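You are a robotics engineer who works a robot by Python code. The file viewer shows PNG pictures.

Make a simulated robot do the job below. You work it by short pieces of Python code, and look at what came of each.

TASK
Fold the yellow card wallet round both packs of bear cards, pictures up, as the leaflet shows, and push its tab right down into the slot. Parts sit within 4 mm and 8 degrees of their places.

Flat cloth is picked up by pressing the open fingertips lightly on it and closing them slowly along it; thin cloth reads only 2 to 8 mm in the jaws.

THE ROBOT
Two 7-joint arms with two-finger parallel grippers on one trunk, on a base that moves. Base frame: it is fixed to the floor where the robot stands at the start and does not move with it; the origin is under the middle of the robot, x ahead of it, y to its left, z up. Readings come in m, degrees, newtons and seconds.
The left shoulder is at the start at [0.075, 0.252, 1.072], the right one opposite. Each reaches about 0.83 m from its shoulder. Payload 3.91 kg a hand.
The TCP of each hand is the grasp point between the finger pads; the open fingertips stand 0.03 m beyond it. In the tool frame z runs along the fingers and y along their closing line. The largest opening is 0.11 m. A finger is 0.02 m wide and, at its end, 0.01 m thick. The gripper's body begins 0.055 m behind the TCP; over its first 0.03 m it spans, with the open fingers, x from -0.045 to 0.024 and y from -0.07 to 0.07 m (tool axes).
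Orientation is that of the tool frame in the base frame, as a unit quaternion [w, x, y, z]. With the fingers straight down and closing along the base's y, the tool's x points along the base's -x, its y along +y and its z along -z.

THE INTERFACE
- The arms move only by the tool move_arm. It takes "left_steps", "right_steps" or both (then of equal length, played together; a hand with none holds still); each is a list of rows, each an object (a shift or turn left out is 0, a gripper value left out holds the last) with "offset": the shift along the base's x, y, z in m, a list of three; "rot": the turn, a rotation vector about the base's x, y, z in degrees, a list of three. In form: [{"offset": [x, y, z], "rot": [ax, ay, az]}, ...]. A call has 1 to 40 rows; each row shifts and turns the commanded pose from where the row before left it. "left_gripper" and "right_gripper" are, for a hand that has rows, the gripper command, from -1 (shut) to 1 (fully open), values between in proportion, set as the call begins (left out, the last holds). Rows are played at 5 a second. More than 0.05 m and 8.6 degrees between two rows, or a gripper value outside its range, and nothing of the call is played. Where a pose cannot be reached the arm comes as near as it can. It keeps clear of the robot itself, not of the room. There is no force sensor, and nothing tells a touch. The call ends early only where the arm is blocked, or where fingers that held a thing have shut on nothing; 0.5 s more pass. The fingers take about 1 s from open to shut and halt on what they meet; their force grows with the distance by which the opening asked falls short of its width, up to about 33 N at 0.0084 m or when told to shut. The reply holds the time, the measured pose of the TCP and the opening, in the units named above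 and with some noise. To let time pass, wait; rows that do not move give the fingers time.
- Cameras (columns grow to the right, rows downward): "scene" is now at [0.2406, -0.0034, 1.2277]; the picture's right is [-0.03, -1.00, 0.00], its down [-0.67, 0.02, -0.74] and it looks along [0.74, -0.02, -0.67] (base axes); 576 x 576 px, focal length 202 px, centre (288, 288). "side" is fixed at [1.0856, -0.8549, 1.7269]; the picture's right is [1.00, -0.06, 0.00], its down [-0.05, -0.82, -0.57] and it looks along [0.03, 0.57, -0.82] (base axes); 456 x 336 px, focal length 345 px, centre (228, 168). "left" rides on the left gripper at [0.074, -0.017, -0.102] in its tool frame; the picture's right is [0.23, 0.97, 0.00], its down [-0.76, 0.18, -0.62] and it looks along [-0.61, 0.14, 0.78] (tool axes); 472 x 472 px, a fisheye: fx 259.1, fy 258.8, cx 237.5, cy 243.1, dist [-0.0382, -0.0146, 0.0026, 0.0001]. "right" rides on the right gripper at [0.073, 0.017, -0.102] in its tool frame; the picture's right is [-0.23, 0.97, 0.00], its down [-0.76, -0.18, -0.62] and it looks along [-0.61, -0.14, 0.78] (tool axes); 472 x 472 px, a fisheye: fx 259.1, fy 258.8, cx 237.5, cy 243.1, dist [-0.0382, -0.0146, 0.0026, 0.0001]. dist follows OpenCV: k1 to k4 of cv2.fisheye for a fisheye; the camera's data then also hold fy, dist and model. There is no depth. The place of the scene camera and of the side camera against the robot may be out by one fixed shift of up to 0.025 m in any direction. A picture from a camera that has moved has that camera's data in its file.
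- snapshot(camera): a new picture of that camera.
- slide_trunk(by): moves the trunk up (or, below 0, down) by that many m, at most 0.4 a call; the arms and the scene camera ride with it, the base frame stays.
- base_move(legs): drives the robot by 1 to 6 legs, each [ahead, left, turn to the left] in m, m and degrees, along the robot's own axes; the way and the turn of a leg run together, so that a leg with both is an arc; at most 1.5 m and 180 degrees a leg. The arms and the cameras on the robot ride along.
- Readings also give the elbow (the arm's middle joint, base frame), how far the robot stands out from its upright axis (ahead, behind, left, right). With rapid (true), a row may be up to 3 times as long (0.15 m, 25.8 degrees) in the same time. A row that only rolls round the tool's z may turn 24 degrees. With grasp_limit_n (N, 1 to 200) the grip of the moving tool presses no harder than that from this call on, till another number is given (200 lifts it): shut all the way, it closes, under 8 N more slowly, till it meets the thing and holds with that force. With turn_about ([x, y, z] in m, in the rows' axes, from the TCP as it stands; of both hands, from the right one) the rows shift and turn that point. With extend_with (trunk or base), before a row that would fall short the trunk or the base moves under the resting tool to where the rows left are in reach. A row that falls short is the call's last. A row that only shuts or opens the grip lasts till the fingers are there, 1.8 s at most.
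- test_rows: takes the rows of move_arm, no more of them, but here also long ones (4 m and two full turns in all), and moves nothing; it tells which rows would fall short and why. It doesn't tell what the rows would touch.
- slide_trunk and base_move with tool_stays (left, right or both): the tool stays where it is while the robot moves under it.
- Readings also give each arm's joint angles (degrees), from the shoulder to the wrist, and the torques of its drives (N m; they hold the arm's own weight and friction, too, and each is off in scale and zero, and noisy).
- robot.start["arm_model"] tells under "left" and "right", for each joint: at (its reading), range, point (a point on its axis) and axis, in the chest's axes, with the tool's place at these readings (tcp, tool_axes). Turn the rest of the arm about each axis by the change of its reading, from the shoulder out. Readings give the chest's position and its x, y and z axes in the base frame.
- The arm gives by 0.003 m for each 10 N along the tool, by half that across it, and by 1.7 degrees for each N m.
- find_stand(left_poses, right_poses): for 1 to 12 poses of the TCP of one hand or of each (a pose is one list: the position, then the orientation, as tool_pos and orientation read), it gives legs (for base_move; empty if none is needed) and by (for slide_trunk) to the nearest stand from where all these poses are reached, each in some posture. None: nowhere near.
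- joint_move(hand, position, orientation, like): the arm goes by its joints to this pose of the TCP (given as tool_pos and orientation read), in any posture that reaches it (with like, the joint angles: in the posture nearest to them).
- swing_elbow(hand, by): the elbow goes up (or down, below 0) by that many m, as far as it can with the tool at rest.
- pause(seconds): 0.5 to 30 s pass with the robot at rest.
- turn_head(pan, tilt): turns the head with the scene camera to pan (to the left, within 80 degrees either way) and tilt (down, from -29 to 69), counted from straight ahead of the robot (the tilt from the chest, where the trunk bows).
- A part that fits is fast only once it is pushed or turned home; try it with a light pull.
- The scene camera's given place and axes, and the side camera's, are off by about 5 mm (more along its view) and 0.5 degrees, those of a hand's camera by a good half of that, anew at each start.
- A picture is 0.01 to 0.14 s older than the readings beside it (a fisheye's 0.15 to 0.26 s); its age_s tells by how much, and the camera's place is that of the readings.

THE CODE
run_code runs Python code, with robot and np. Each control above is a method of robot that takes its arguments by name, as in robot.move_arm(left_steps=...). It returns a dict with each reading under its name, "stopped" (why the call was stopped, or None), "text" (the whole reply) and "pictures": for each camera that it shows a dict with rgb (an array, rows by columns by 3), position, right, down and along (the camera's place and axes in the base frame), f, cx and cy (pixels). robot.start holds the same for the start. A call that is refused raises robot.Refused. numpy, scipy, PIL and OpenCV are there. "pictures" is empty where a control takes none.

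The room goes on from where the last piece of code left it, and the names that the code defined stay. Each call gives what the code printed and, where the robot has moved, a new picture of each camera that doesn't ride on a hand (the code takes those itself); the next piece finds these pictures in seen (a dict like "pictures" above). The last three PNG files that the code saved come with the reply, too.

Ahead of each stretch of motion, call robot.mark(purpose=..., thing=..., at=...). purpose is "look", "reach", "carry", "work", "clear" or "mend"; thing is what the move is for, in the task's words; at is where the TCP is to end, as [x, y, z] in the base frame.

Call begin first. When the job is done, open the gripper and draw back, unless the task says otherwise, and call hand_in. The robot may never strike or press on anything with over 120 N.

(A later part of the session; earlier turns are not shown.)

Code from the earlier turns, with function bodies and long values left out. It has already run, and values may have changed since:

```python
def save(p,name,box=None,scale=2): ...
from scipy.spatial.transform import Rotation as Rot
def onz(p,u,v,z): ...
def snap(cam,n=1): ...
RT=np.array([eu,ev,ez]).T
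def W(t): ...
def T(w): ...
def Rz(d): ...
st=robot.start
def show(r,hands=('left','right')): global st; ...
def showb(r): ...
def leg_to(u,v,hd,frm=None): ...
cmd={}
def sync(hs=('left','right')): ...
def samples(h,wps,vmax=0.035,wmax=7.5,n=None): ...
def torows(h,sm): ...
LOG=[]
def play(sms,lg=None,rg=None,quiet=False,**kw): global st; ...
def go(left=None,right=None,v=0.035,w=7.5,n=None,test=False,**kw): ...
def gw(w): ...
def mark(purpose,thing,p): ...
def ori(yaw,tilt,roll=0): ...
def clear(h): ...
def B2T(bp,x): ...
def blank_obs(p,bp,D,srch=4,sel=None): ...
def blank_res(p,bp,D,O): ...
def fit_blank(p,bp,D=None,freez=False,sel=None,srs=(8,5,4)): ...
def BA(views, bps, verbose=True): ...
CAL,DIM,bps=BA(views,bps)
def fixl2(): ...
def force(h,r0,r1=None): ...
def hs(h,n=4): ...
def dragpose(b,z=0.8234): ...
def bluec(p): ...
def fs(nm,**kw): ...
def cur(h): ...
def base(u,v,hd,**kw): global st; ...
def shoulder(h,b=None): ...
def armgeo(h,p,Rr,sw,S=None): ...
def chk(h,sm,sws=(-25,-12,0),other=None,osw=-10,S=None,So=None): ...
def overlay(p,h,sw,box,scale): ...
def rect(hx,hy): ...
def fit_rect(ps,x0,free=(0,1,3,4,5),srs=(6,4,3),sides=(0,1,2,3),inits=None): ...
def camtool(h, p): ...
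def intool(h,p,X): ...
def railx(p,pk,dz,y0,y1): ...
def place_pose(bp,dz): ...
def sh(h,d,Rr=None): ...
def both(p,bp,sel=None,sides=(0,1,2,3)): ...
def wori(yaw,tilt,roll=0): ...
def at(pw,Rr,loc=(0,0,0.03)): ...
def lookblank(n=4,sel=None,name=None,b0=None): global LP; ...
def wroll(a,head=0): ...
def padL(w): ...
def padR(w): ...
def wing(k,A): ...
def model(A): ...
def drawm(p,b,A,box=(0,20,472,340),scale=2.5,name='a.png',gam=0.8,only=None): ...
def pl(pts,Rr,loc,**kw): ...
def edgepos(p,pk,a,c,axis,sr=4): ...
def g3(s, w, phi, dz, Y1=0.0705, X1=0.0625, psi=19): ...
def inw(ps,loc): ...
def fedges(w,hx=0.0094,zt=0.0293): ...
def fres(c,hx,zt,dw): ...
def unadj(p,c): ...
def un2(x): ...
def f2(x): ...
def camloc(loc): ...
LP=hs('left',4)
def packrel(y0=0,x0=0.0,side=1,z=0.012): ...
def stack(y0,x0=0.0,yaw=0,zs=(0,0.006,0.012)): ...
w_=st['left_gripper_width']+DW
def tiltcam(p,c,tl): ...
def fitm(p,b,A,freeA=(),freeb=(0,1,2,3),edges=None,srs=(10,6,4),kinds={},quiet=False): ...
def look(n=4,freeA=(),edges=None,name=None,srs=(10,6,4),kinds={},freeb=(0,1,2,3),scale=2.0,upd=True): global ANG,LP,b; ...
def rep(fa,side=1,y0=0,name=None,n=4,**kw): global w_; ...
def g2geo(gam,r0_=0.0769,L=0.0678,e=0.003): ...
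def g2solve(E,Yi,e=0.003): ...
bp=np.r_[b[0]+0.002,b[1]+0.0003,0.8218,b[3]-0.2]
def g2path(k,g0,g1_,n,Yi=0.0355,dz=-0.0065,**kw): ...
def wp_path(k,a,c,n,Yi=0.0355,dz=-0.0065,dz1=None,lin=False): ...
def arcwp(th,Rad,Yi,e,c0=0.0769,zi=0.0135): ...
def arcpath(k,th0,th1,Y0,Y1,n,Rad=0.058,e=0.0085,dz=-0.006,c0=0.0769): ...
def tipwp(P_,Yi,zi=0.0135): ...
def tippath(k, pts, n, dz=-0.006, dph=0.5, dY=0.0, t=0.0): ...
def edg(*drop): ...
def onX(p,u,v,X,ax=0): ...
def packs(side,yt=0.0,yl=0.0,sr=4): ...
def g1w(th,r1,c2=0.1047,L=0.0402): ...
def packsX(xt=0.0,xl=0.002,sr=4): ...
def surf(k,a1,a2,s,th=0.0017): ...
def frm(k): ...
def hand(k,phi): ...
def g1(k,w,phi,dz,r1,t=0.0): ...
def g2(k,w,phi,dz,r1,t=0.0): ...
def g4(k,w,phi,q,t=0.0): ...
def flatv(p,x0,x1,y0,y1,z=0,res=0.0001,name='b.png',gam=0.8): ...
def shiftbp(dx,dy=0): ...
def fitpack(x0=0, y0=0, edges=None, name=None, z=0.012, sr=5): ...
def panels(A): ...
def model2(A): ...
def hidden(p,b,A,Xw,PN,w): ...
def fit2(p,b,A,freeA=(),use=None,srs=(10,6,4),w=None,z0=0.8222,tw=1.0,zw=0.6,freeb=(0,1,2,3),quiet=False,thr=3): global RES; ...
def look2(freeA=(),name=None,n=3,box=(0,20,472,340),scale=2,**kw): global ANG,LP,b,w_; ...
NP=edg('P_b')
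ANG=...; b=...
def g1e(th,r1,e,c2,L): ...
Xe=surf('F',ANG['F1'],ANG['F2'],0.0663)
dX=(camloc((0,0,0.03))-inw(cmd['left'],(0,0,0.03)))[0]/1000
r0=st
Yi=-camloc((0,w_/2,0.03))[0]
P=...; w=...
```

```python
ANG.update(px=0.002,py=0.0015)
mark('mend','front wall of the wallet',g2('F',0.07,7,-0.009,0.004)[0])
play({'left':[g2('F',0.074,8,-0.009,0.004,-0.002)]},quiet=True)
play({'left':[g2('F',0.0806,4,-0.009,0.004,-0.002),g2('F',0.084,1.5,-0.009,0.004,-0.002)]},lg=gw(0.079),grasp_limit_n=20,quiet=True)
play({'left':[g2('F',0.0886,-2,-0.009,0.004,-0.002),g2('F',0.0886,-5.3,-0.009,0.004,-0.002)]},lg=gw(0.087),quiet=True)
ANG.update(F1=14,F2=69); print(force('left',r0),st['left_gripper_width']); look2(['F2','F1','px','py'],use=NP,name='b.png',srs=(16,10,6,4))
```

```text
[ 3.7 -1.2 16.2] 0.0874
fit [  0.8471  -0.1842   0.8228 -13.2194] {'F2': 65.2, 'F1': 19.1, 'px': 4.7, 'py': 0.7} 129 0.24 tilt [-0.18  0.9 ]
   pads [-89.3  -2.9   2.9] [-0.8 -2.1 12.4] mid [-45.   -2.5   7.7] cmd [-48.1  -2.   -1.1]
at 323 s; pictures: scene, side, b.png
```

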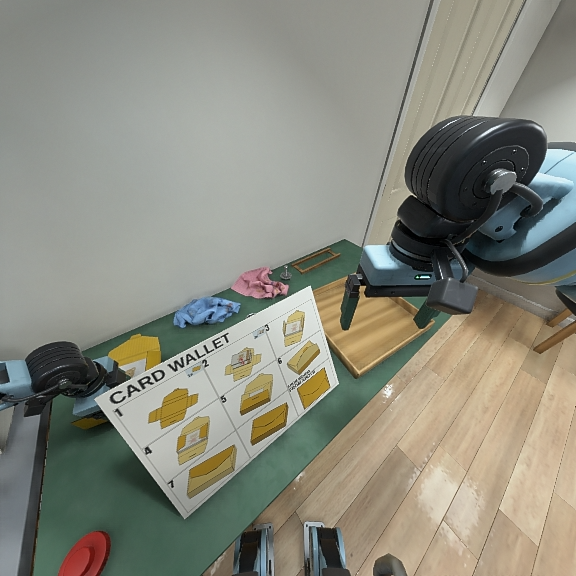

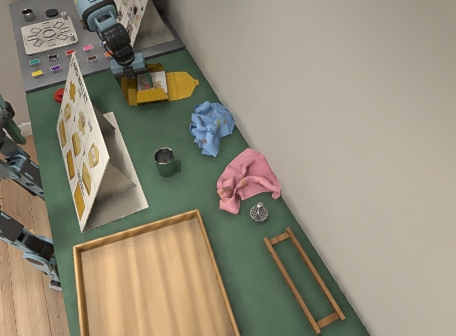

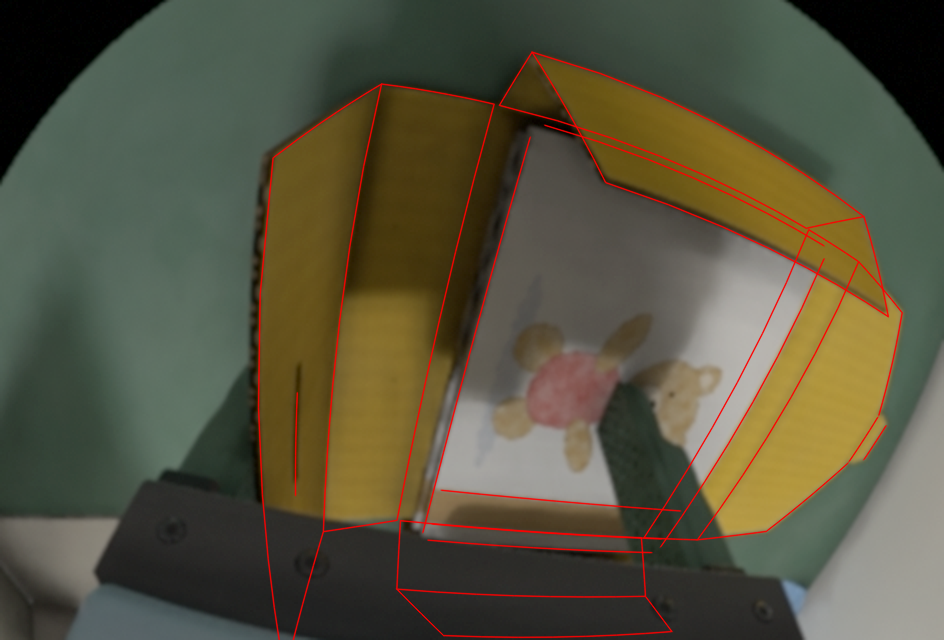

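```python
Yi=0.8
play({'left':[g2('F',0.0886,-5.3,-0.0095,-0.001,-0.001)]},quiet=True)
P,w=tippath('F',[(88.5,3.3,Yi),(85.5,3.6,Yi),(83.5,6.5,Yi),(80.5,11,Yi),(76.5,16,Yi),(70,21,Yi)],9,dY=-0.0025,dph=1.4,dz=-0.0095,t=-0.001)
mark('work','front wall of the wallet',P[-1][0])
play({'left':P},lg=gw(w-0.0012),grasp_limit_n=7.5)
ANG.update(F1=65,F2=58); print(force('left',r0),w); look2(['F2','F1'],use=NP,name='a.png',srs=(16,10,6,4))
```

```text
stopped: None clock 326.0
left T [ 0.8214 -0.1804  0.8697] z [-0.098  0.018 -0.995] y [ 0.97  -0.221 -0.099] w 0.0715 elb [0.696 0.058 1.187]
   q [69.9, 71.7, -87.8, 99.3, -98.9, 69.7, 139.9] tau [2.77, 3.01, 3.09, -0.02, -0.36, -0.17, 0.13]
   err left [-0.9 -1.3 10.3] [-0.45 -1.03  0.04]
[-0.5 -0.8 18. ] 0.06950993165241573
fit [  0.8546  -0.1863   0.8231 -12.9312] {'F2': 66.3, 'F1': 55.5} 102 0.28 tilt [-0.02 -0.11]
   pads [-74.3  -2.1  20.9] [-1.6 -2.1 13.8] mid [-38.   -2.1  17.3] cmd [-32.8  -1.    7.8]
at 326 s; pictures: scene, side, a.png
```

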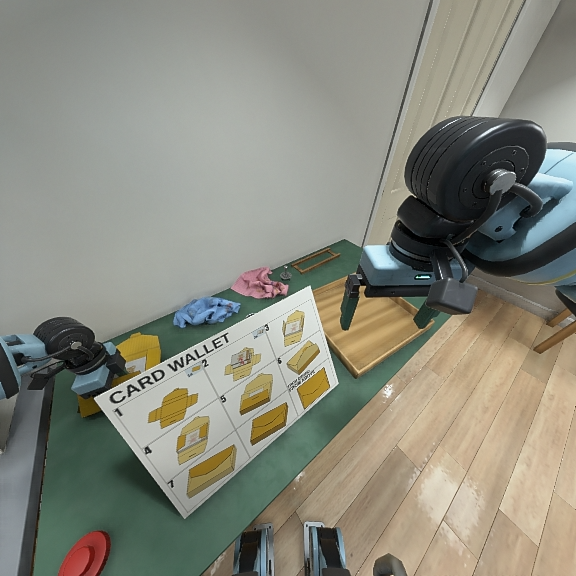

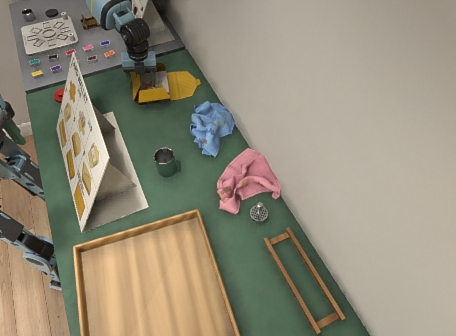

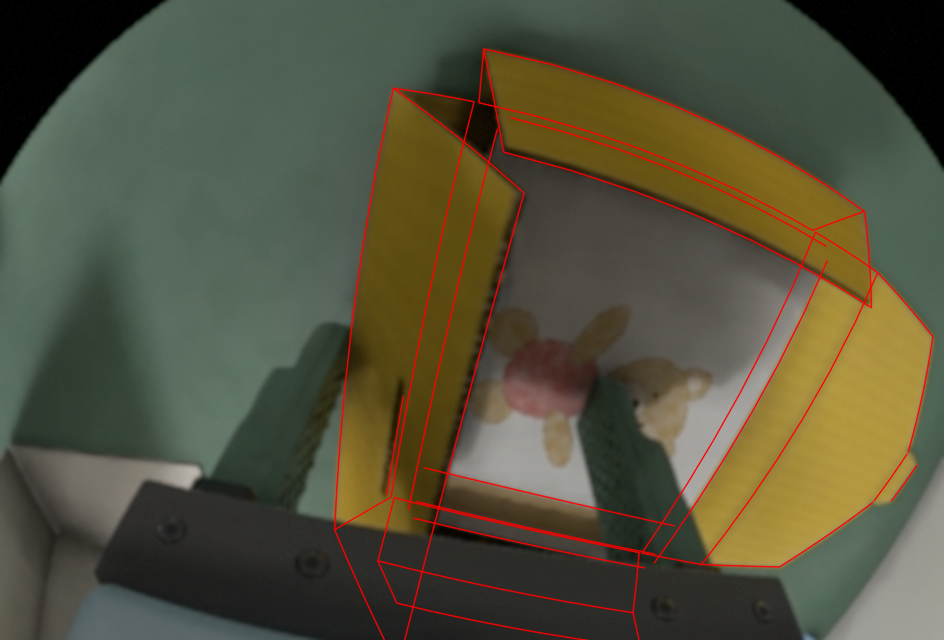

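```python
shiftbp(0.005,0); Yi=1.4
P,w=tippath('F',[(73,21.5,Yi),(67,24.5,Yi),(60.5,25,Yi)],6,dY=-0.001,dph=1.4,dz=-0.0095,t=-0.001)
play({'left':P},lg=gw(w-0.0012),grasp_limit_n=7.9)
ANG.update(F1=84,F2=60,L1=62,L2=72); print(force('left',r0),w); look2(['F2','F1','L1','L2'],use=NP,name='a.png',srs=(16,10,6,4))
p=snap('side',8); save(p,'b.png',(95,45,215,125),8)
```

```text
stopped: None clock 327.6
left T [ 0.828  -0.1822  0.8734] z [-0.166  0.034 -0.985] y [ 0.961 -0.22  -0.17 ] w 0.0584 elb [0.702 0.043 1.183]
   q [70.7, 69.2, -87.1, 94.1, -94.6, 73.6, 136.1] tau [5.45, 2.37, 4.93, -0.88, -1.4, -1.73, 0.08]
   err left [-4.1 -0.8 12.1] [-0.47 -1.01 -0.02]
[-6.8  2.3 18.9] 0.05991606116529949
fit [  0.8558  -0.1859   0.8225 -12.87  ] {'F2': 54.8, 'F1': 80.7, 'L1': 58.7, 'L2': 64.9} 85 0.18 tilt [ 0.24 -0.41]
   pads [-63.2  -2.2  24.6] [-4.  -2.1 14.9] mid [-33.6  -2.1  19.8] cmd [-29.8  -1.   10. ]
at 328 s; pictures: scene, side, a.png, b.png
```

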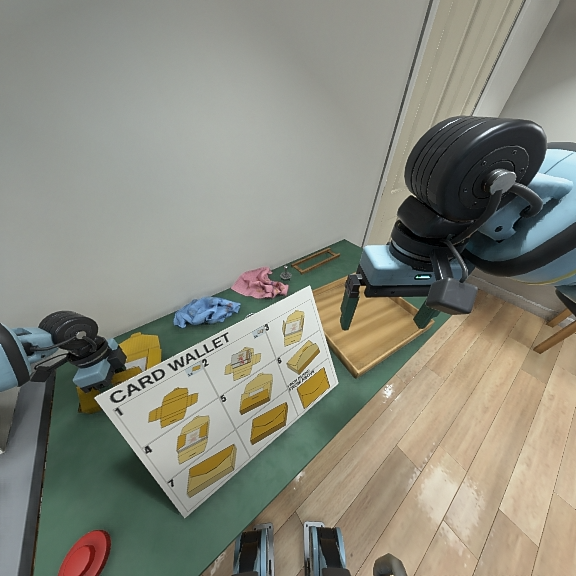

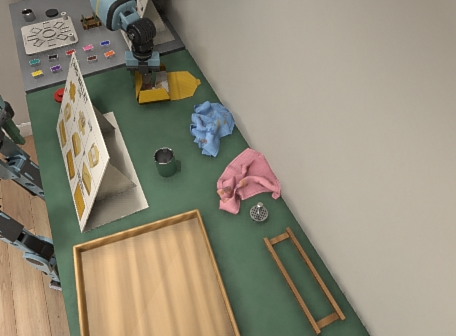

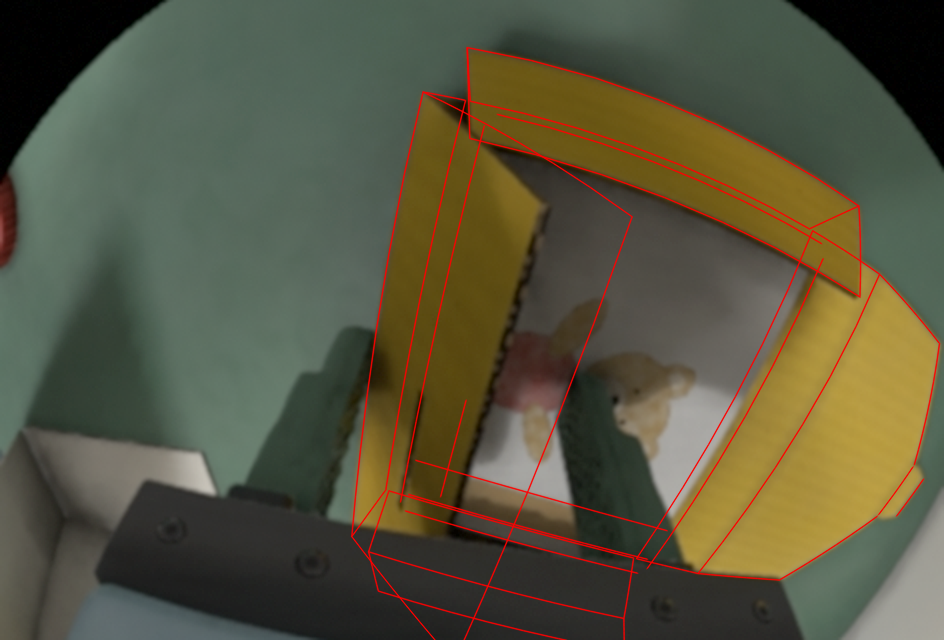

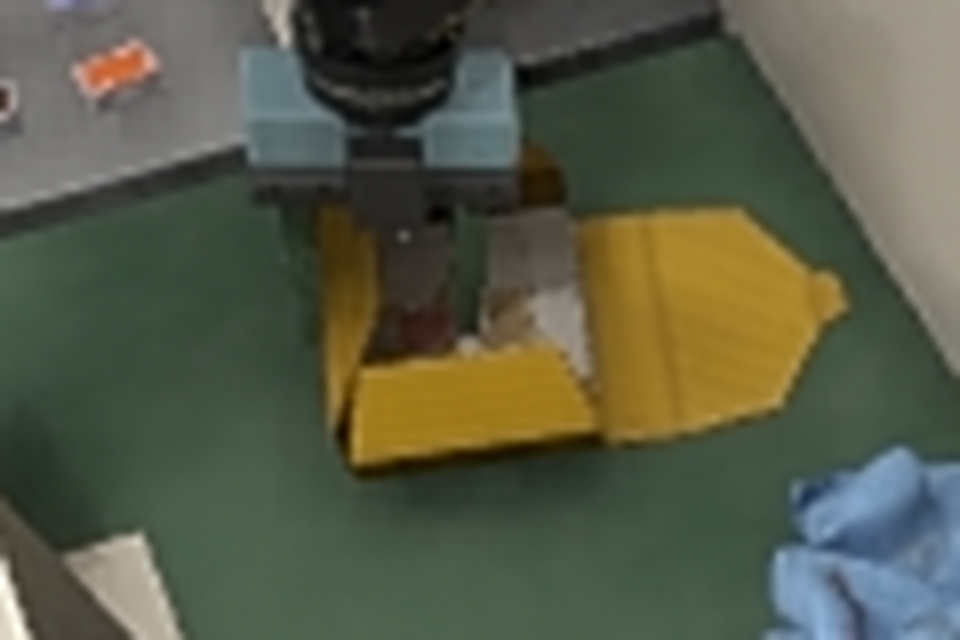

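```python
ANG.update(F1=81,F2=39,L1=58.7,L2=65); look2(['F2','F1','L1','L2'],use=NP,srs=(10,6,4))
shiftbp(0.0012,0); Yi=3.5
P=[]
for q in [(62,28),(60.5,31.5),(58,35),(55,37.5),(52,38.2),(49,38.2),(47,38)]:
    w,ph=tipwp(np.array(q)/1000,Yi/1000); P.append(g2('F',w,ph+1.2,-0.0105,0.0015,-0.001))
print(w,ph)
mark('work','front wall and slot flap of the wallet',P[-1][0])
play({'left':P[:2]},quiet=True)
play({'left':P[2:]},lg=gw(w-0.0012),grasp_limit_n=7.9)
print(force('left',r0),w); ANG.update(F1=95,F2=38,L1=68,L2=78); look2(['F2','F1','L1','L2'],use=NP,name='a.png',srs=(20,12,6,4))
p=snap('side',8); save(p,'b.png',(95,45,215,125),8)
```

```text
fit [  0.8557  -0.1861   0.8226 -12.8305] {'F2': 39.6, 'F1': 80.9, 'L1': 58.0, 'L2': 65.4} 94 0.2 tilt [ 0.06 -0.48]
   pads [-63.2  -1.8  24.5] [-4.  -1.8 14.8] mid [-33.6  -1.8  19.6] cmd [-29.8  -1.   10. ]
0.04799312745856702 24.99023875695596
stopped: None clock 329.8
left T [ 0.8433 -0.1859  0.877 ] z [-0.405  0.089 -0.91 ] y [ 0.887 -0.201 -0.415] w 0.0487 elb [ 0.723 -0.001  1.171]
   q [74.1, 60.4, -88.8, 76.0, -82.1, 86.7, 124.9] tau [5.56, 0.83, 4.08, -0.85, -1.67, -3.15, 0.07]
   err left [-3.9 -1.1 11.8] [-0.51 -1.61  0.17]
[-7.5  3.6 21.1] 0.04799312745856702
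fit [  0.8607  -0.187    0.8232 -12.7747] {'F2': 72.2, 'F1': 75.9, 'L1': 57.3, 'L2': 73.4} 61 0.16 tilt [-0.22 -0.24]
   pads [-53.9  -1.9  37.3] [-8.1 -2.  16.6] mid [-31.   -1.9  26.9] cmd [-23.   -1.   16.5]
at 330 s; pictures: scene, side, a.png, b.png
```

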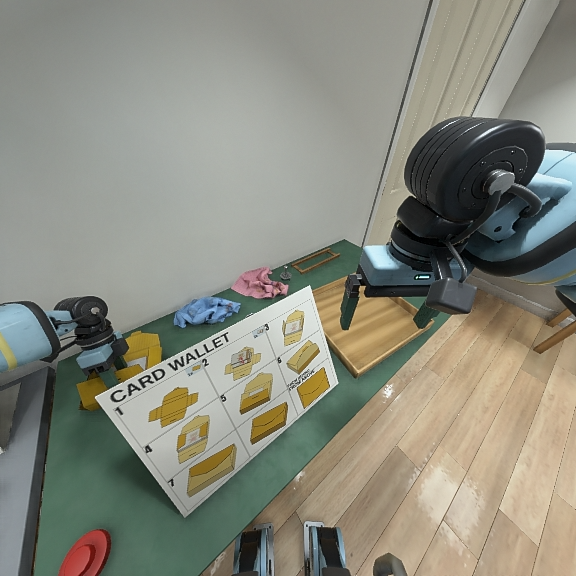

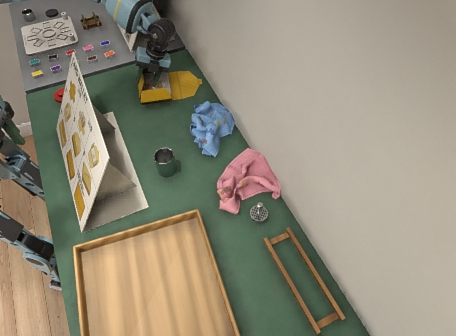

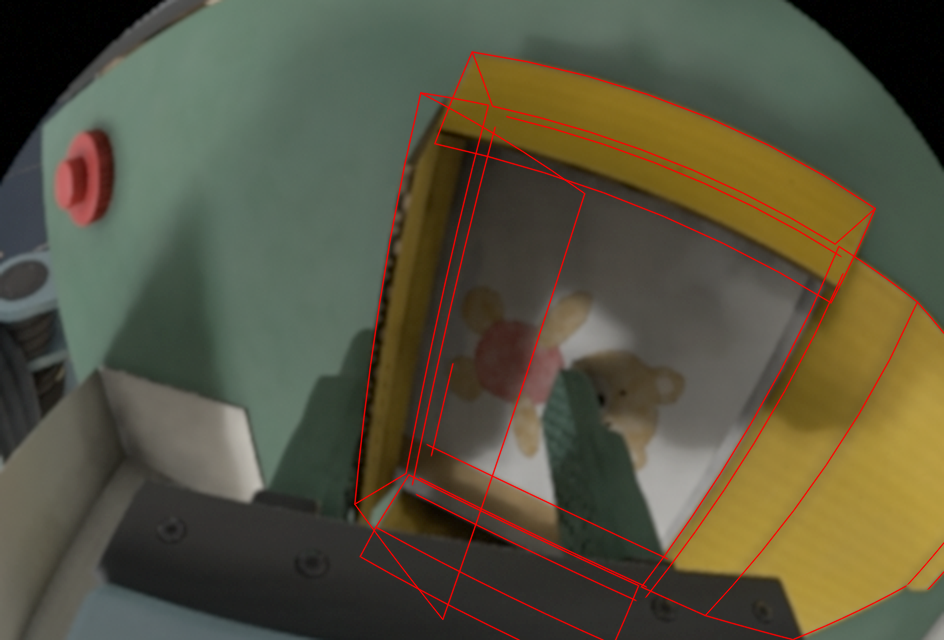

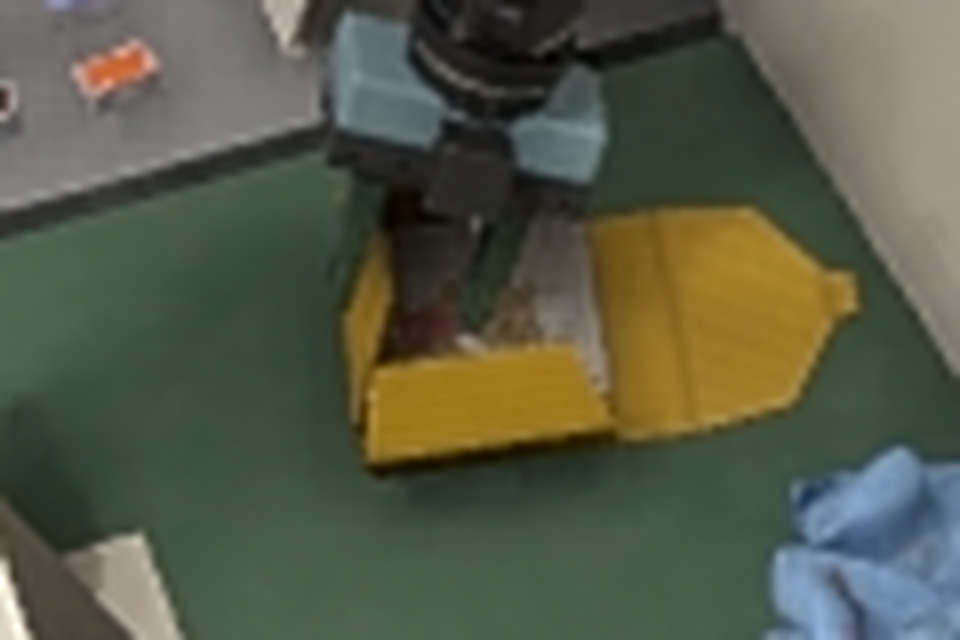

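```python
ANG.update(F1=95,F2=20,L1=58,L2=65,px=-0.003); look2(['F2','F1','L1','L2','px','py'],use=NP,name='a.png',srs=(16,10,6,4))
print(st['right_joint angles'],cmd['right'],shoulder('right'),shoulder('left'),list(CAL))
```

```text
fit [  0.8609  -0.187    0.8226 -12.7744] {'F2': 37.4, 'F1': 81.7, 'L1': 57.5, 'L2': 67.3, 'px': -64.1, 'py': 0.3} 88 0.17 tilt [0.39 0.13]
   pads [-53.9  -2.4  38.1] [-8.2 -2.2 17.2] mid [-31.1  -2.3  27.6] cmd [-23.   -1.   16.5]
[91.2, 36.0, -59.1, 123.9, -80.5, 115.2, -91.8] (array([ 0.4645, -0.6453,  1.1725]), array([[-0.8257,  0.5642,  0.0027],
       [ 0.5642,  0.8257,  0.0008],
       [-0.0018,  0.0022, -1.    ]])) [ 0.1388 -0.5473  1.2524] [ 0.423  -0.1311  1.2532] ['left', 'right']
at 330 s; pictures: a.png
```

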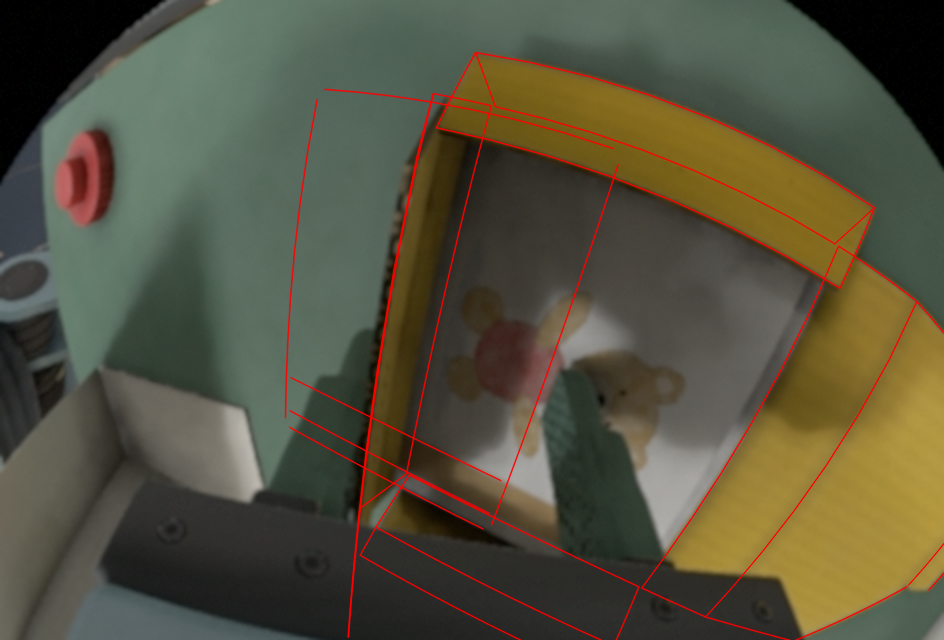

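```python
shiftbp(0.005,0.001); ANG.update(px=-0.001,py=0.0005)
mark('clear','front wall of the wallet',g2('F',0.08,5,0.012,0.006)[0])
play({'left':[g2('F',0.054,23,-0.008,0.007),g2('F',0.058,19,-0.007,0.007)]},quiet=True)
play({'left':[g2('F',0.0656,15,-0.007,0.007),g2('F',0.071,11,-0.006,0.007)]},lg=gw(0.064),grasp_limit_n=20,quiet=True)
play({'left':[g2('F',0.0786,8,-0.005,0.0065),g2('F',0.0786,7,-0.001,0.006),g2('F',0.0786,7,0.004,0.006),g2('F',0.0786,8,0.012,0.009)]},lg=gw(0.077),quiet=True)
ANG.update(F1=44,F2=60); look2(['F2','F1','L1','L2','px','py'],use=NP,name='a.png',srs=(16,10,6,4))
bp0=bp.copy()
bp[:]=[0.685,-0.130,0.8218,-12.8]
def rp(x,z,lam=40,y=0,yaw=0,edge=1): return at([x,y,z],wori(yaw,lam,180),(edge*0.01,0,0.0312))
PL=[g4('F',0.002,15,surf('F',44,61,0.028))]
print(robot.test_rows(left_steps=torows('left',PL))['text'][:300]); chk('left',PL)
PR=[(np.array([0.40,-0.45,1.12]),ori(-25,15,180)),(np.array([0.47,-0.17,1.0]),wori(0,35,180)),rp(-0.10,0.03),rp(-0.028,0.032)]
print(robot.test_rows(right_steps=torows('right',PR))['text'][:500])
LH=at([0.035,0,0.022],wori(0,-15))
chk('right',samples('right',PR),other=LH)
for q in PR: chk('right',[q],sws=(0,),other=LH)
bp[:]=bp0
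```

```text
fit [  0.8607  -0.1877   0.8202 -12.9784] {'F2': 60.5, 'F1': 40.9, 'L1': 56.1, 'L2': 69.6, 'px': -1.1, 'py': 2.5} 140 0.22 tilt [0.3  0.28]
   pads [-89.1   0.7  37.7] [-11.1   0.8  26.7] mid [-50.1   0.7  32.2] cmd [-47.9  -0.   30.9]
every row is in reach
sw -25 leaf 0.058 (row 0 pt 25) other arm 0.380 (row 0) ext 0.297
sw -12 leaf 0.058 (row 0 pt 25) other arm 0.380 (row 0) ext 0.297
sw 0 leaf 0.058 (row 0 pt 25) other arm 0.380 (row 0) ext 0.297
right hand would fall short: row 1, 2, 3, 4 (row 1: the arm would meet the robot's body; short by 0.071 m and 6.0 degrees; no clear posture reaches the last pose from here; it does with the base -0.212 m ahead and 0.212 to the left; with extend_with the robot looks for a place from which the rows are in reach)
sw -25 leaf 0.051 (row 23 pt 28) other arm -0.006 (row 14) ext 0.635
sw -12 leaf 0.051 (row 23 pt 28) other arm -0.006 (row 14) ext 0.635
sw 0 leaf 0.051 (row 23 pt 28) other arm -0.006 (row 14) ext 0.635
sw 0 leaf 0.190 (row 0 pt 32) other arm 0.184 (row 0) ext 0.249
sw 0 leaf 0.093 (row 0 pt 33) other arm -0.001 (row 0) ext 0.469
sw 0 leaf 0.068 (row 0 pt 28) other arm 0.057 (row 0) ext 0.608
sw 0 leaf 0.051 (row 0 pt 28) other arm 0.043 (row 0) ext 0.635
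at 333 s; pictures: scene, side, a.png
```

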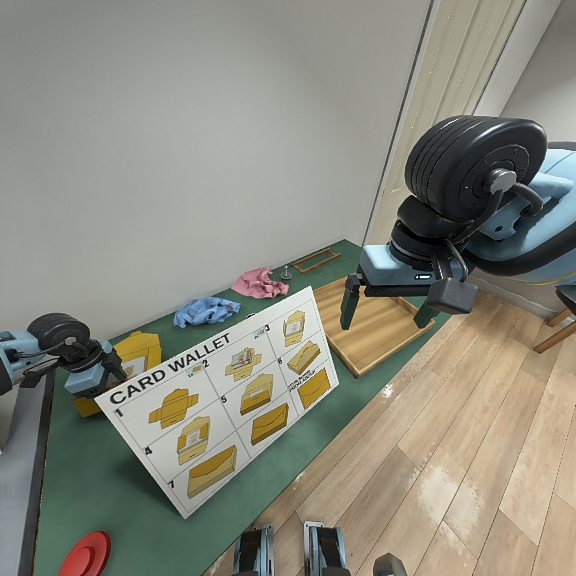

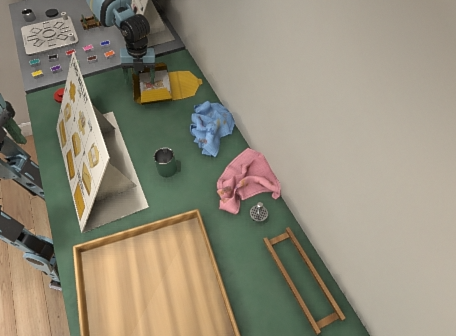

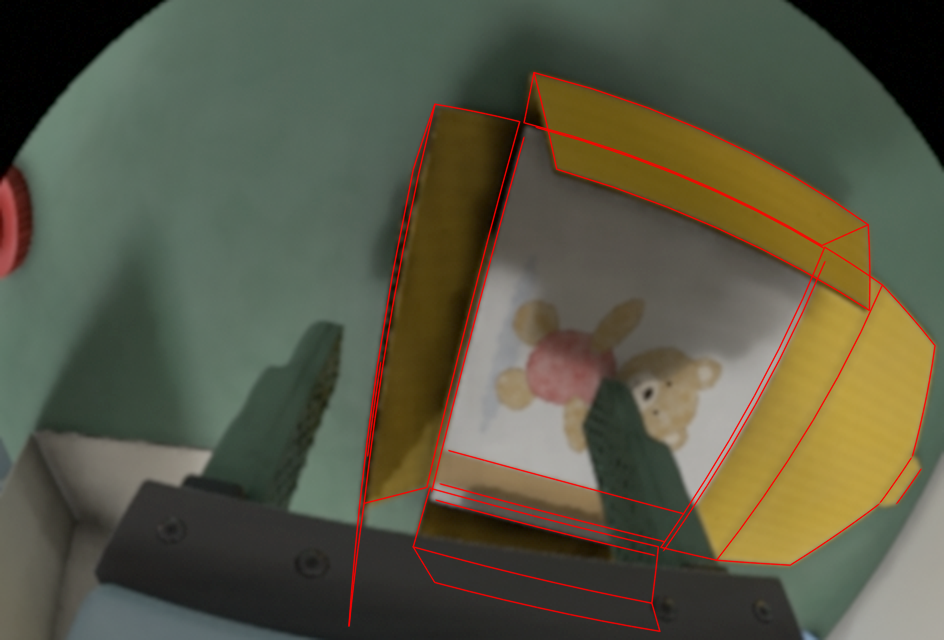

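```python
look2(['F2','F1','px','py'],use=NP,srs=(8,6,4),zw=3)
shiftbp(0.002,-0.0005)
q=surf('F',ANG['F1'],ANG['F2'],0.025,0.0005); ph=ANG['F1']+ANG['F2']-90
Pg=g4('F',0.0,ph,q)
mark('reach','yellow card wallet',Pg[0])
go(left=[Pg],n=3,lg=gw(0.066),grasp_limit_n=200,quiet=True)
play({'left':[Pg]},lg=-1,grasp_limit_n=15)
look2(['F2','F1'],use=NP,srs=(10,6,4),n=2)
bp0=bp.copy(); bp[:]=[0.702,-0.128,0.8218,-12.85]
Pe=g4('F',0.0,ph,q)
mark('carry','yellow card wallet',Pe[0])
go(left=[Pe],n=12)
b[:2]+=bp[:2]-bp0[:2]
look2(['F2','F1','px','py','L1','L2'],use=NP,srs=(16,10,6,4),name='a.png',zw=2)
for l in LOG[::6]: print(round(l['clock']),l['trunk travel left (down, up)'],l['robot x, y, heading'],l['chest position'],np.round(l['chest axes'][0],2))
```

```text
fit [  0.86    -0.1877   0.8219 -12.9136] {'F2': 63.8, 'F1': 38.6, 'px': -0.4, 'py': 4.4} 149 0.27 tilt [ 0.6  -0.11]
   pads [-88.7   0.7  35.4] [-10.6   0.8  24.9] mid [-49.6   0.8  30.2] cmd [-47.9  -0.   30.9]
stopped: None clock 338.7
left T [ 0.7938 -0.1716  0.895 ] z [-0.205  0.047 -0.978] y [ 0.953 -0.219 -0.21 ] w 0.0014 elb [0.691 0.066 1.199]
   q [72.4, 74.3, -88.0, 103.5, -93.2, 76.3, 140.0] tau [9.86, 4.47, 10.44, 2.2, 0.33, 0.35, 0.05]
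   err left [-3.2  0.3 -0.7] [-0.03 -0.23 -0.1 ]
fit [  0.8575  -0.1867   0.824  -12.7197] {'F2': 58.0, 'F1': 43.7} 113 0.25 tilt [ 0.7  -0.19]
   pads [-74.6   1.   42.3] [-71.6   1.   41.7] mid [-73.1   1.   42. ] cmd [-75.1   0.   44.6]
stopped: None clock 341.5
left T [ 0.6322 -0.1118  0.8961] z [-0.205  0.047 -0.978] y [ 0.953 -0.216 -0.21 ] w 0.0014 elb [0.624 0.137 1.24 ]
   q [61.1, 92.6, -92.8, 135.5, -107.9, 65.7, 156.7] tau [3.66, 5.34, 7.58, 3.6, 0.45, 0.22, 0.0]
   err left [-2.8  0.9  0.4] [-0.01 -0.23  0.06]
fit [  0.6957  -0.1274   0.8228 -12.7869] {'F2': 58.9, 'F1': 43.8, 'px': 0.4, 'py': 2.2, 'L1': 55.3, 'L2': 70.1} 117 0.2 tilt [-0.19  0.31]
   pads [-73.8   1.2  45.9] [-70.9   1.2  45.2] mid [-72.3   1.2  45.6] cmd [-75.1   0.   44.6]
10 [-0.505, 0.009] [0.4004, -0.2703, 22.0] [0.395, -0.2744, 1.2558] [ 0.92  0.37 -0.16]
22 [-0.505, 0.009] [0.4004, -0.2703, 22.0] [0.3944, -0.2742, 1.2546] [ 0.92  0.36 -0.16]
43 [-0.505, 0.009] [0.3693, -0.1862, 3.4] [0.3629, -0.1889, 1.2547] [ 0.98  0.06 -0.17]
60 [-0.505, 0.009] [0.6179, -0.7886, -12.1] [0.6122, -0.7878, 1.2559] [ 0.96 -0.21 -0.16]
67 [-0.505, 0.009] [0.6179, -0.7886, -12.1] [0.6118, -0.7882, 1.255] [ 0.96 -0.21 -0.16]
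96 [-0.506, 0.009] [0.3788, -0.2094, -12.8] [0.3688, -0.2062, 1.2553] [ 0.96 -0.22 -0.16]
104 [-0.506, 0.009] [0.3789, -0.2094, -12.8] [0.37, -0.2056, 1.2567] [ 0.96 -0.22 -0.16]
114 [-0.505, 0.009] [0.3789, -0.2095, -12.8] [0.3701, -0.2061, 1.2566] [ 0.96 -0.22 -0.16]
124 [-0.505, 0.009] [0.3789, -0.2094, -12.8] [0.3698, -0.2078, 1.255] [ 0.96 -0.22 -0.16]
131 [-0.505, 0.009] [0.3789, -0.2094, -12.8] [0.3707, -0.2076, 1.2551] [ 0.96 -0.22 -0.16]
138 [-0.505, 0.009] [0.3788, -0.2094, -12.8] [0.3711, -0.2061, 1.2543] [ 0.96 -0.22 -0.16]
144 [-0.505, 0.009] [0.3788, -0.2094, -12.8] [0.3712, -0.2072, 1.2547] [ 0.96 -0.22 -0.16]
153 [-0.505, 0.009] [0.3789, -0.2094, -12.8] [0.3697, -0.2074, 1.2549] [ 0.96 -0.22 -0.16]
162 [-0.505, 0.009] [0.3788, -0.2094, -12.8] [0.3687, -0.2072, 1.2576] [ 0.96 -0.22 -0.16]
175 [-0.505, 0.009] [0.3788, -0.2093, -12.8] [0.3692, -0.2066, 1.2564] [ 0.96 -0.22 -0.16]
188 [-0.505, 0.009] [0.3789, -0.2094, -12.8] [0.3693, -0.2069, 1.2562] [ 0.96 -0.22 -0.16]
197 [-0.505, 0.009] [0.3789, -0.2094, -12.8] [0.3698, -0.2091, 1.2558] [ 0.96 -0.22 -0.16]
209 [-0.505, 0.009] [0.3788, -0.2094, -12.8] [0.3689, -0.2079, 1.2555] [ 0.96 -0.22 -0.16]
218 [-0.505, 0.009] [0.3789, -0.2094, -12.8] [0.371, -0.2074, 1.2557] [ 0.96 -0.22 -0.16]
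227 [-0.505, 0.009] [0.3788, -0.2094, -12.8] [0.3706, -0.2082, 1.2544] [ 0.96 -0.22 -0.16]
237 [-0.505, 0.009] [0.3789, -0.2094, -12.8] [0.3702, -0.2084, 1.2559] [ 0.96 -0.22 -0.16]
244 [-0.505, 0.009] [0.3789, -0.2094, -12.8] [0.3707, -0.2072, 1.2545] [ 0.96 -0.22 -0.16]
249 [-0.505, 0.009] [0.3788, -0.2094, -12.8] [0.3668, -0.2074, 1.2558] [ 0.96 -0.22 -0.16]
258 [-0.505, 0.009] [0.3789, -0.2095, -12.8] [0.3685, -0.2096, 1.2572] [ 0.96 -0.22 -0.16]
267 [-0.505, 0.009] [0.3788, -0.2094, -12.8] [0.3694, -0.208, 1.2552] [ 0.96 -0.22 -0.16]
277 [-0.505, 0.009] [0.3789, -0.2094, -12.8] [0.3709, -0.206, 1.2556] [ 0.96 -0.22 -0.16]
290 [-0.505, 0.009] [0.3789, -0.2094, -12.8] [0.37, -0.2067, 1.2556] [ 0.96 -0.22 -0.16]
301 [-0.505, 0.009] [0.3788, -0.2094, -12.8] [0.3683, -0.2064, 1.2554] [ 0.96 -0.22 -0.16]
313 [-0.505, 0.009] [0.3788, -0.2094, -12.8] [0.3696, -0.207, 1.2554] [ 0.96 -0.22 -0.16]
322 [-0.505, 0.009] [0.3789, -0.2094, -12.8] [0.3702, -0.2075, 1.2551] [ 0.96 -0.22 -0.16]
328 [-0.505, 0.009] [0.3789, -0.2094, -12.8] [0.3689, -0.2083, 1.255] [ 0.96 -0.22 -0.16]
339 [-0.505, 0.009] [0.3789, -0.2094, -12.8] [0.3705, -0.2067, 1.2552] [ 0.96 -0.22 -0.16]
at 342 s; pictures: scene, side, a.png
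```

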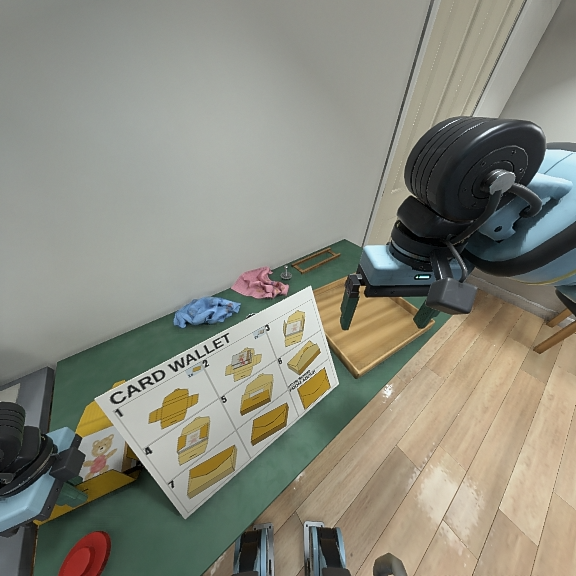

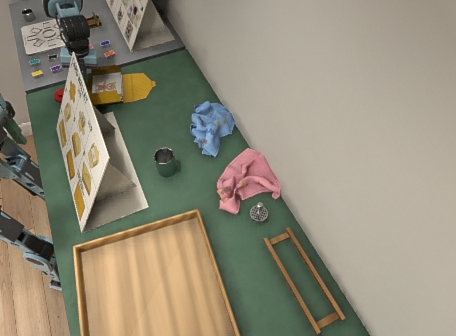

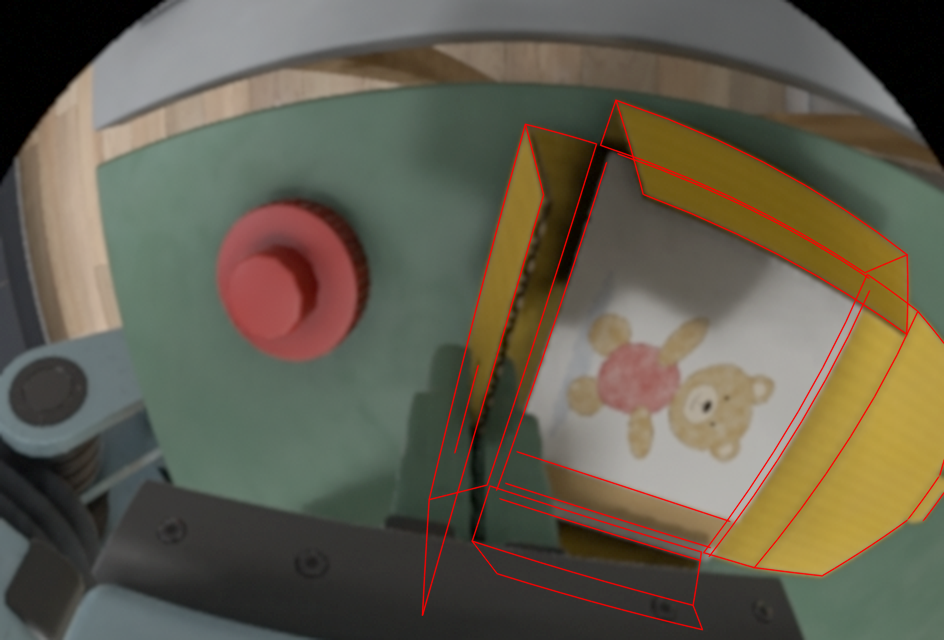

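```python
for z in(0.83,0.84,0.85,0.86,0.87): print(z,T(onz(LP,145,160,z)).round(3),T(onz(LP,133,166.5,z)).round(3))
bp[:]=[0.6985,-0.1275,0.8218,-12.8]
def topose(ps):
    p,Rr=ps; q=Rot.from_matrix(RT@Rr).as_quat(); return [float(x) for x in np.r_[W(p),q[3],q[:3]]]
LPs=[at([0.04,0,0.022],wori(0,-8)),g1('B',0.025,0,0,0.142),g1('B',0.025,20,0,0.142),at([0.0,0,0.035],wori(0,-12)),at([0.165,0,0.0],wori(90,0))]
RPs=[rp(-0.10,0.02,yaw=8),rp(-0.028,0.032,yaw=8),rp(-0.06,0.06,yaw=8)]
r=robot.find_stand(left_poses=[topose(p) for p in LPs],right_poses=[topose(p) for p in RPs]); print(r['text'])
for bs in((0.195,-0.25,-10),(0.195,-0.25,-18),(0.165,-0.19,-20),(0.15,-0.14,-25),(0.135,-0.06,-30)):
  for off,zz in((0.0133,1.253),(0.075,1.072)):
    SL=np.array([bs[0],bs[1],0])+Rz(bs[2])@[off,0.252,zz]; SR=np.array([bs[0],bs[1],0])+Rz(bs[2])@[off,-0.252,zz]
    print(bs,zz,'L',[round(float(np.linalg.norm(p-0.19*R_[:,2]-SL)),3) for p,R_ in LPs],'R',[round(float(np.linalg.norm(p-0.19*R_[:,2]-SR)),3) for p,R_ in RPs])
    chk('right',RPs,sws=(-40,-10),other=LPs[3],S=SR,So=SL)
```

```text
0.83 [ 0.543 -0.094  0.83 ] [ 0.53 -0.1   0.83]
0.84 [ 0.549 -0.091  0.84 ] [ 0.537 -0.096  0.84 ]
0.85 [ 0.556 -0.087  0.85 ] [ 0.544 -0.092  0.85 ]
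0.86 [ 0.562 -0.084  0.86 ] [ 0.552 -0.089  0.86 ]
0.87 [ 0.569 -0.081  0.87 ] [ 0.559 -0.085  0.87 ]
legs: None
by: None
(0.195, -0.25, -10) 1.253 L [0.567, 0.662, 0.592, 0.54, 0.663] R [0.559, 0.584, 0.559]
sw -40 leaf 0.048 (row 2 pt 28) other arm -0.002 (row 1) ext 0.584
sw -10 leaf 0.048 (row 2 pt 28) other arm -0.002 (row 1) ext 0.584
(0.195, -0.25, -10) 1.072 L [0.473, 0.567, 0.491, 0.448, 0.568] R [0.485, 0.51, 0.496]
sw -40 leaf -0.025 (row 1 pt 12) other arm -0.002 (row 1) ext 0.510
sw -10 leaf -0.016 (row 1 pt 12) other arm -0.002 (row 1) ext 0.510
(0.195, -0.25, -18) 1.253 L [0.534, 0.629, 0.56, 0.507, 0.63] R [0.573, 0.603, 0.577]
sw -40 leaf 0.048 (row 2 pt 28) other arm -0.002 (row 1) ext 0.603
sw -10 leaf 0.048 (row 2 pt 28) other arm -0.002 (row 1) ext 0.603
(0.195, -0.25, -18) 1.072 L [0.437, 0.532, 0.456, 0.412, 0.532] R [0.506, 0.534, 0.519]
sw -40 leaf 0.009 (row 1 pt 12) other arm -0.002 (row 1) ext 0.534
sw -10 leaf 0.018 (row 1 pt 12) other arm -0.002 (row 1) ext 0.534
(0.165, -0.19, -20) 1.253 L [0.57, 0.664, 0.595, 0.543, 0.665] R [0.557, 0.593, 0.564]
sw -40 leaf 0.048 (row 2 pt 28) other arm -0.002 (row 1) ext 0.593
sw -10 leaf 0.048 (row 2 pt 28) other arm -0.002 (row 1) ext 0.593
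(0.165, -0.19, -20) 1.072 L [0.475, 0.569, 0.493, 0.45, 0.57] R [0.482, 0.519, 0.5]
sw -40 leaf 0.029 (row 1 pt 12) other arm -0.002 (row 1) ext 0.519
sw -10 leaf 0.037 (row 1 pt 19) other arm -0.002 (row 1) ext 0.519
(0.15, -0.14, -25) 1.253 L [0.58, 0.674, 0.605, 0.554, 0.674] R [0.55, 0.593, 0.561]
sw -40 leaf 0.048 (row 2 pt 28) other arm -0.002 (row 1) ext 0.593
sw -10 leaf 0.048 (row 2 pt 28) other arm -0.002 (row 1) ext 0.593
(0.15, -0.14, -25) 1.072 L [0.486, 0.579, 0.504, 0.462, 0.579] R [0.472, 0.517, 0.494]
sw -40 leaf 0.046 (row 1 pt 19) other arm -0.002 (row 1) ext 0.517
sw -10 leaf 0.048 (row 2 pt 28) other arm -0.002 (row 1) ext 0.517
(0.135, -0.06, -30) 1.253 L [0.607, 0.699, 0.631, 0.581, 0.699] R [0.54, 0.589, 0.554]
sw -40 leaf 0.048 (row 2 pt 28) other arm -0.002 (row 1) ext 0.589
sw -10 leaf 0.048 (row 2 pt 28) other arm -0.002 (row 1) ext 0.589
(0.135, -0.06, -30) 1.072 L [0.514, 0.605, 0.532, 0.491, 0.605] R [0.454, 0.509, 0.482]
sw -40 leaf 0.048 (row 2 pt 28) other arm -0.002 (row 1) ext 0.509
sw -10 leaf 0.048 (row 2 pt 28) other arm -0.002 (row 1) ext 0.509
at 342 s; pictures: scene, side
```

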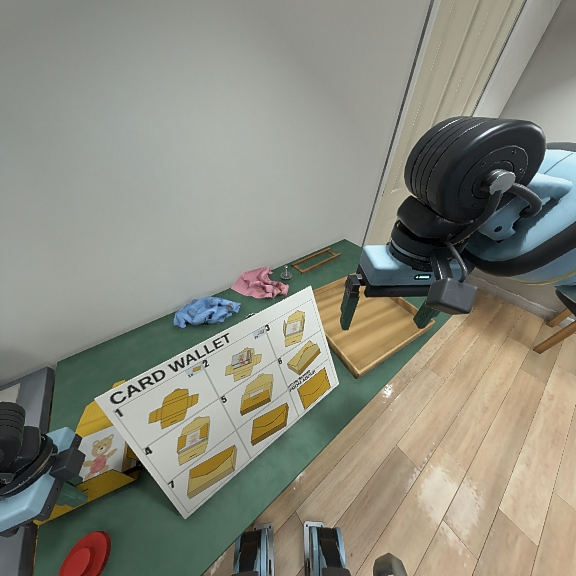

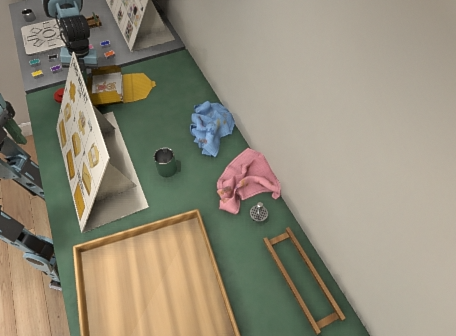

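```python
Ph=at([0.04,0.03,0.085],wori(0,-5))
mark('clear','yellow card wallet',Ph[0])
play({'left':[cmd['left']]},lg=gw(0.03),grasp_limit_n=200,quiet=True)
go(left=[g4('F',0,ph,surf('F',44,59,0.075,0.0005)),at([-0.03,0.01,0.11],wori(75,0))],n=5,quiet=True)
go(left=[at([0.015,0.025,0.11],wori(30,0)),Ph],n=12,lg=1)
ANG.update(F1=41,F2=61,R1=58,R2=60)
look2(['px','py','L1','L2','R1','R2'],srs=(16,10,6,4),name='a.png',zw=2)
```

```text
stopped: None clock 346.6
left T [ 0.7442 -0.1075  0.9352] z [-0.084  0.018 -0.996] y [-0.225 -0.974  0.002] w 0.1099 elb [0.626 0.136 1.249]
   q [66.3, 93.0, -83.2, 123.1, -99.0, 70.4, 52.6] tau [4.47, 4.97, 9.34, 1.65, 0.02, -0.06, 0.03]
   err left [-2.5  0.2 -1.5] [-0.1  -0.03 -0.18]
fit [  0.6946  -0.1265   0.8226 -13.3529] {'px': -0.8, 'py': 3.6, 'L1': 54.6, 'L2': 73.2, 'R1': 59.2, 'R2': 59.6} 178 0.21 tilt [0.14 0.05]
   pads [39.2 87.2 84.2] [ 39.8 -24.3  84.2] mid [39.5 31.5 84.2] cmd [40. 30. 85.]
at 347 s; pictures: scene, side, a.png
```

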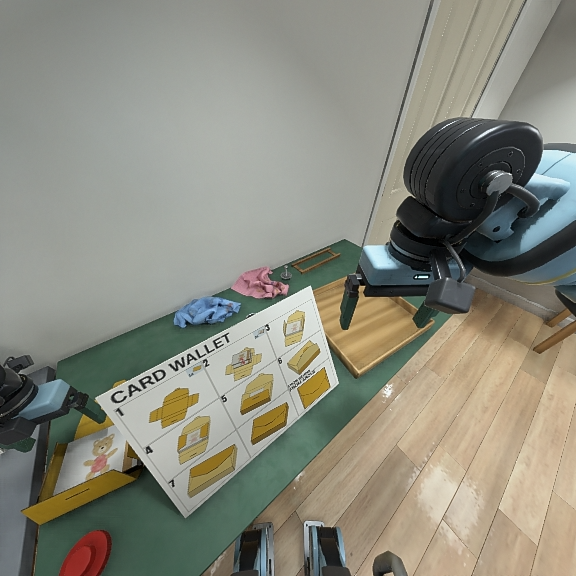

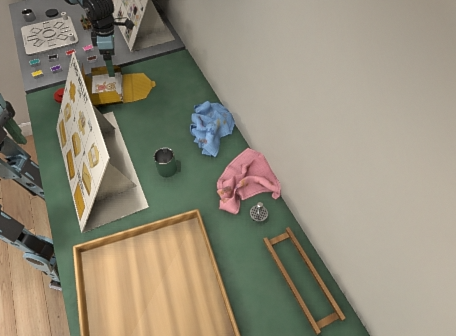

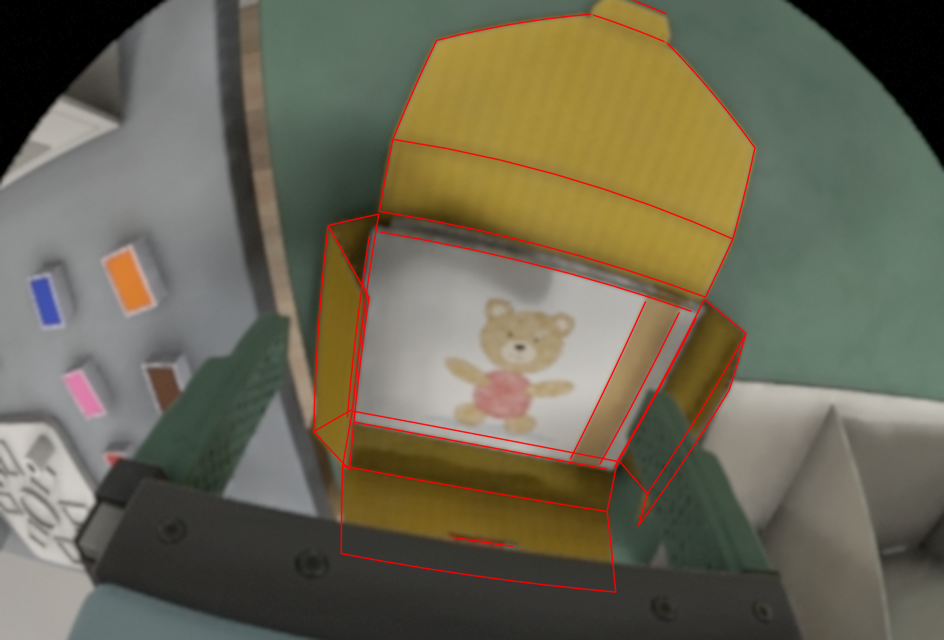

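```python
l1=leg_to(0.185,-0.258,-29); fr=list(W([0.185,-0.258,0])[:2])+[-29+21.6]; l2=leg_to(0.138,-0.14,-25,fr)
mark('reach','side flaps and front flap of the wallet',cmd['left'][0])
r=robot.base_move(legs=[l1,l2],tool_stays='left'); show(r); showb(r); sync(); print(r['stopped'])
clear('left'); clear('right')
```

```text
stopped: None clock 352.6
left T [ 0.7462 -0.1064  0.9348] z [-0.085  0.016 -0.996] y [-0.219 -0.976  0.003] w 0.1099 elb [0.577 0.133 1.168]
   q [81.3, 37.5, -81.0, 71.1, -99.4, 86.6, 45.1] tau [17.62, 0.51, 10.3, 2.49, 0.12, 0.2, 0.06]
right T [ 0.3775 -0.4174  1.1739] z [ 0.003  0.001 -1.   ] y [0.418 0.909 0.002] w 0.1099 elb [ 0.227 -0.648  1.228]
   q [91.5, 35.9, -59.0, 124.0, -80.4, 115.3, -91.6] tau [20.55, 0.79, 6.41, -0.3, -0.06, -0.26, -0.14]
base T [ 0.1409 -0.1417  0.    ] hd -24.900000000000002 chest [ 0.1318 -0.1377  1.2549] [[0.9848, -0.0556, -0.1648], [0.0563, 0.9984, -0.0001], [0.1646, -0.0092, 0.9863]] [-0.505, 0.01] [0.64, 0.28, 0.503, 0.502] [-1.9, 42.3]
None
left leaflet dist [0.388, 0.312, 0.176, 0.173] swivel -6.3 ext 0.556
right leaflet dist [0.43, 0.395, 0.378, 0.273] swivel -20.1 ext 0.354
at 353 s; pictures: scene, side
```

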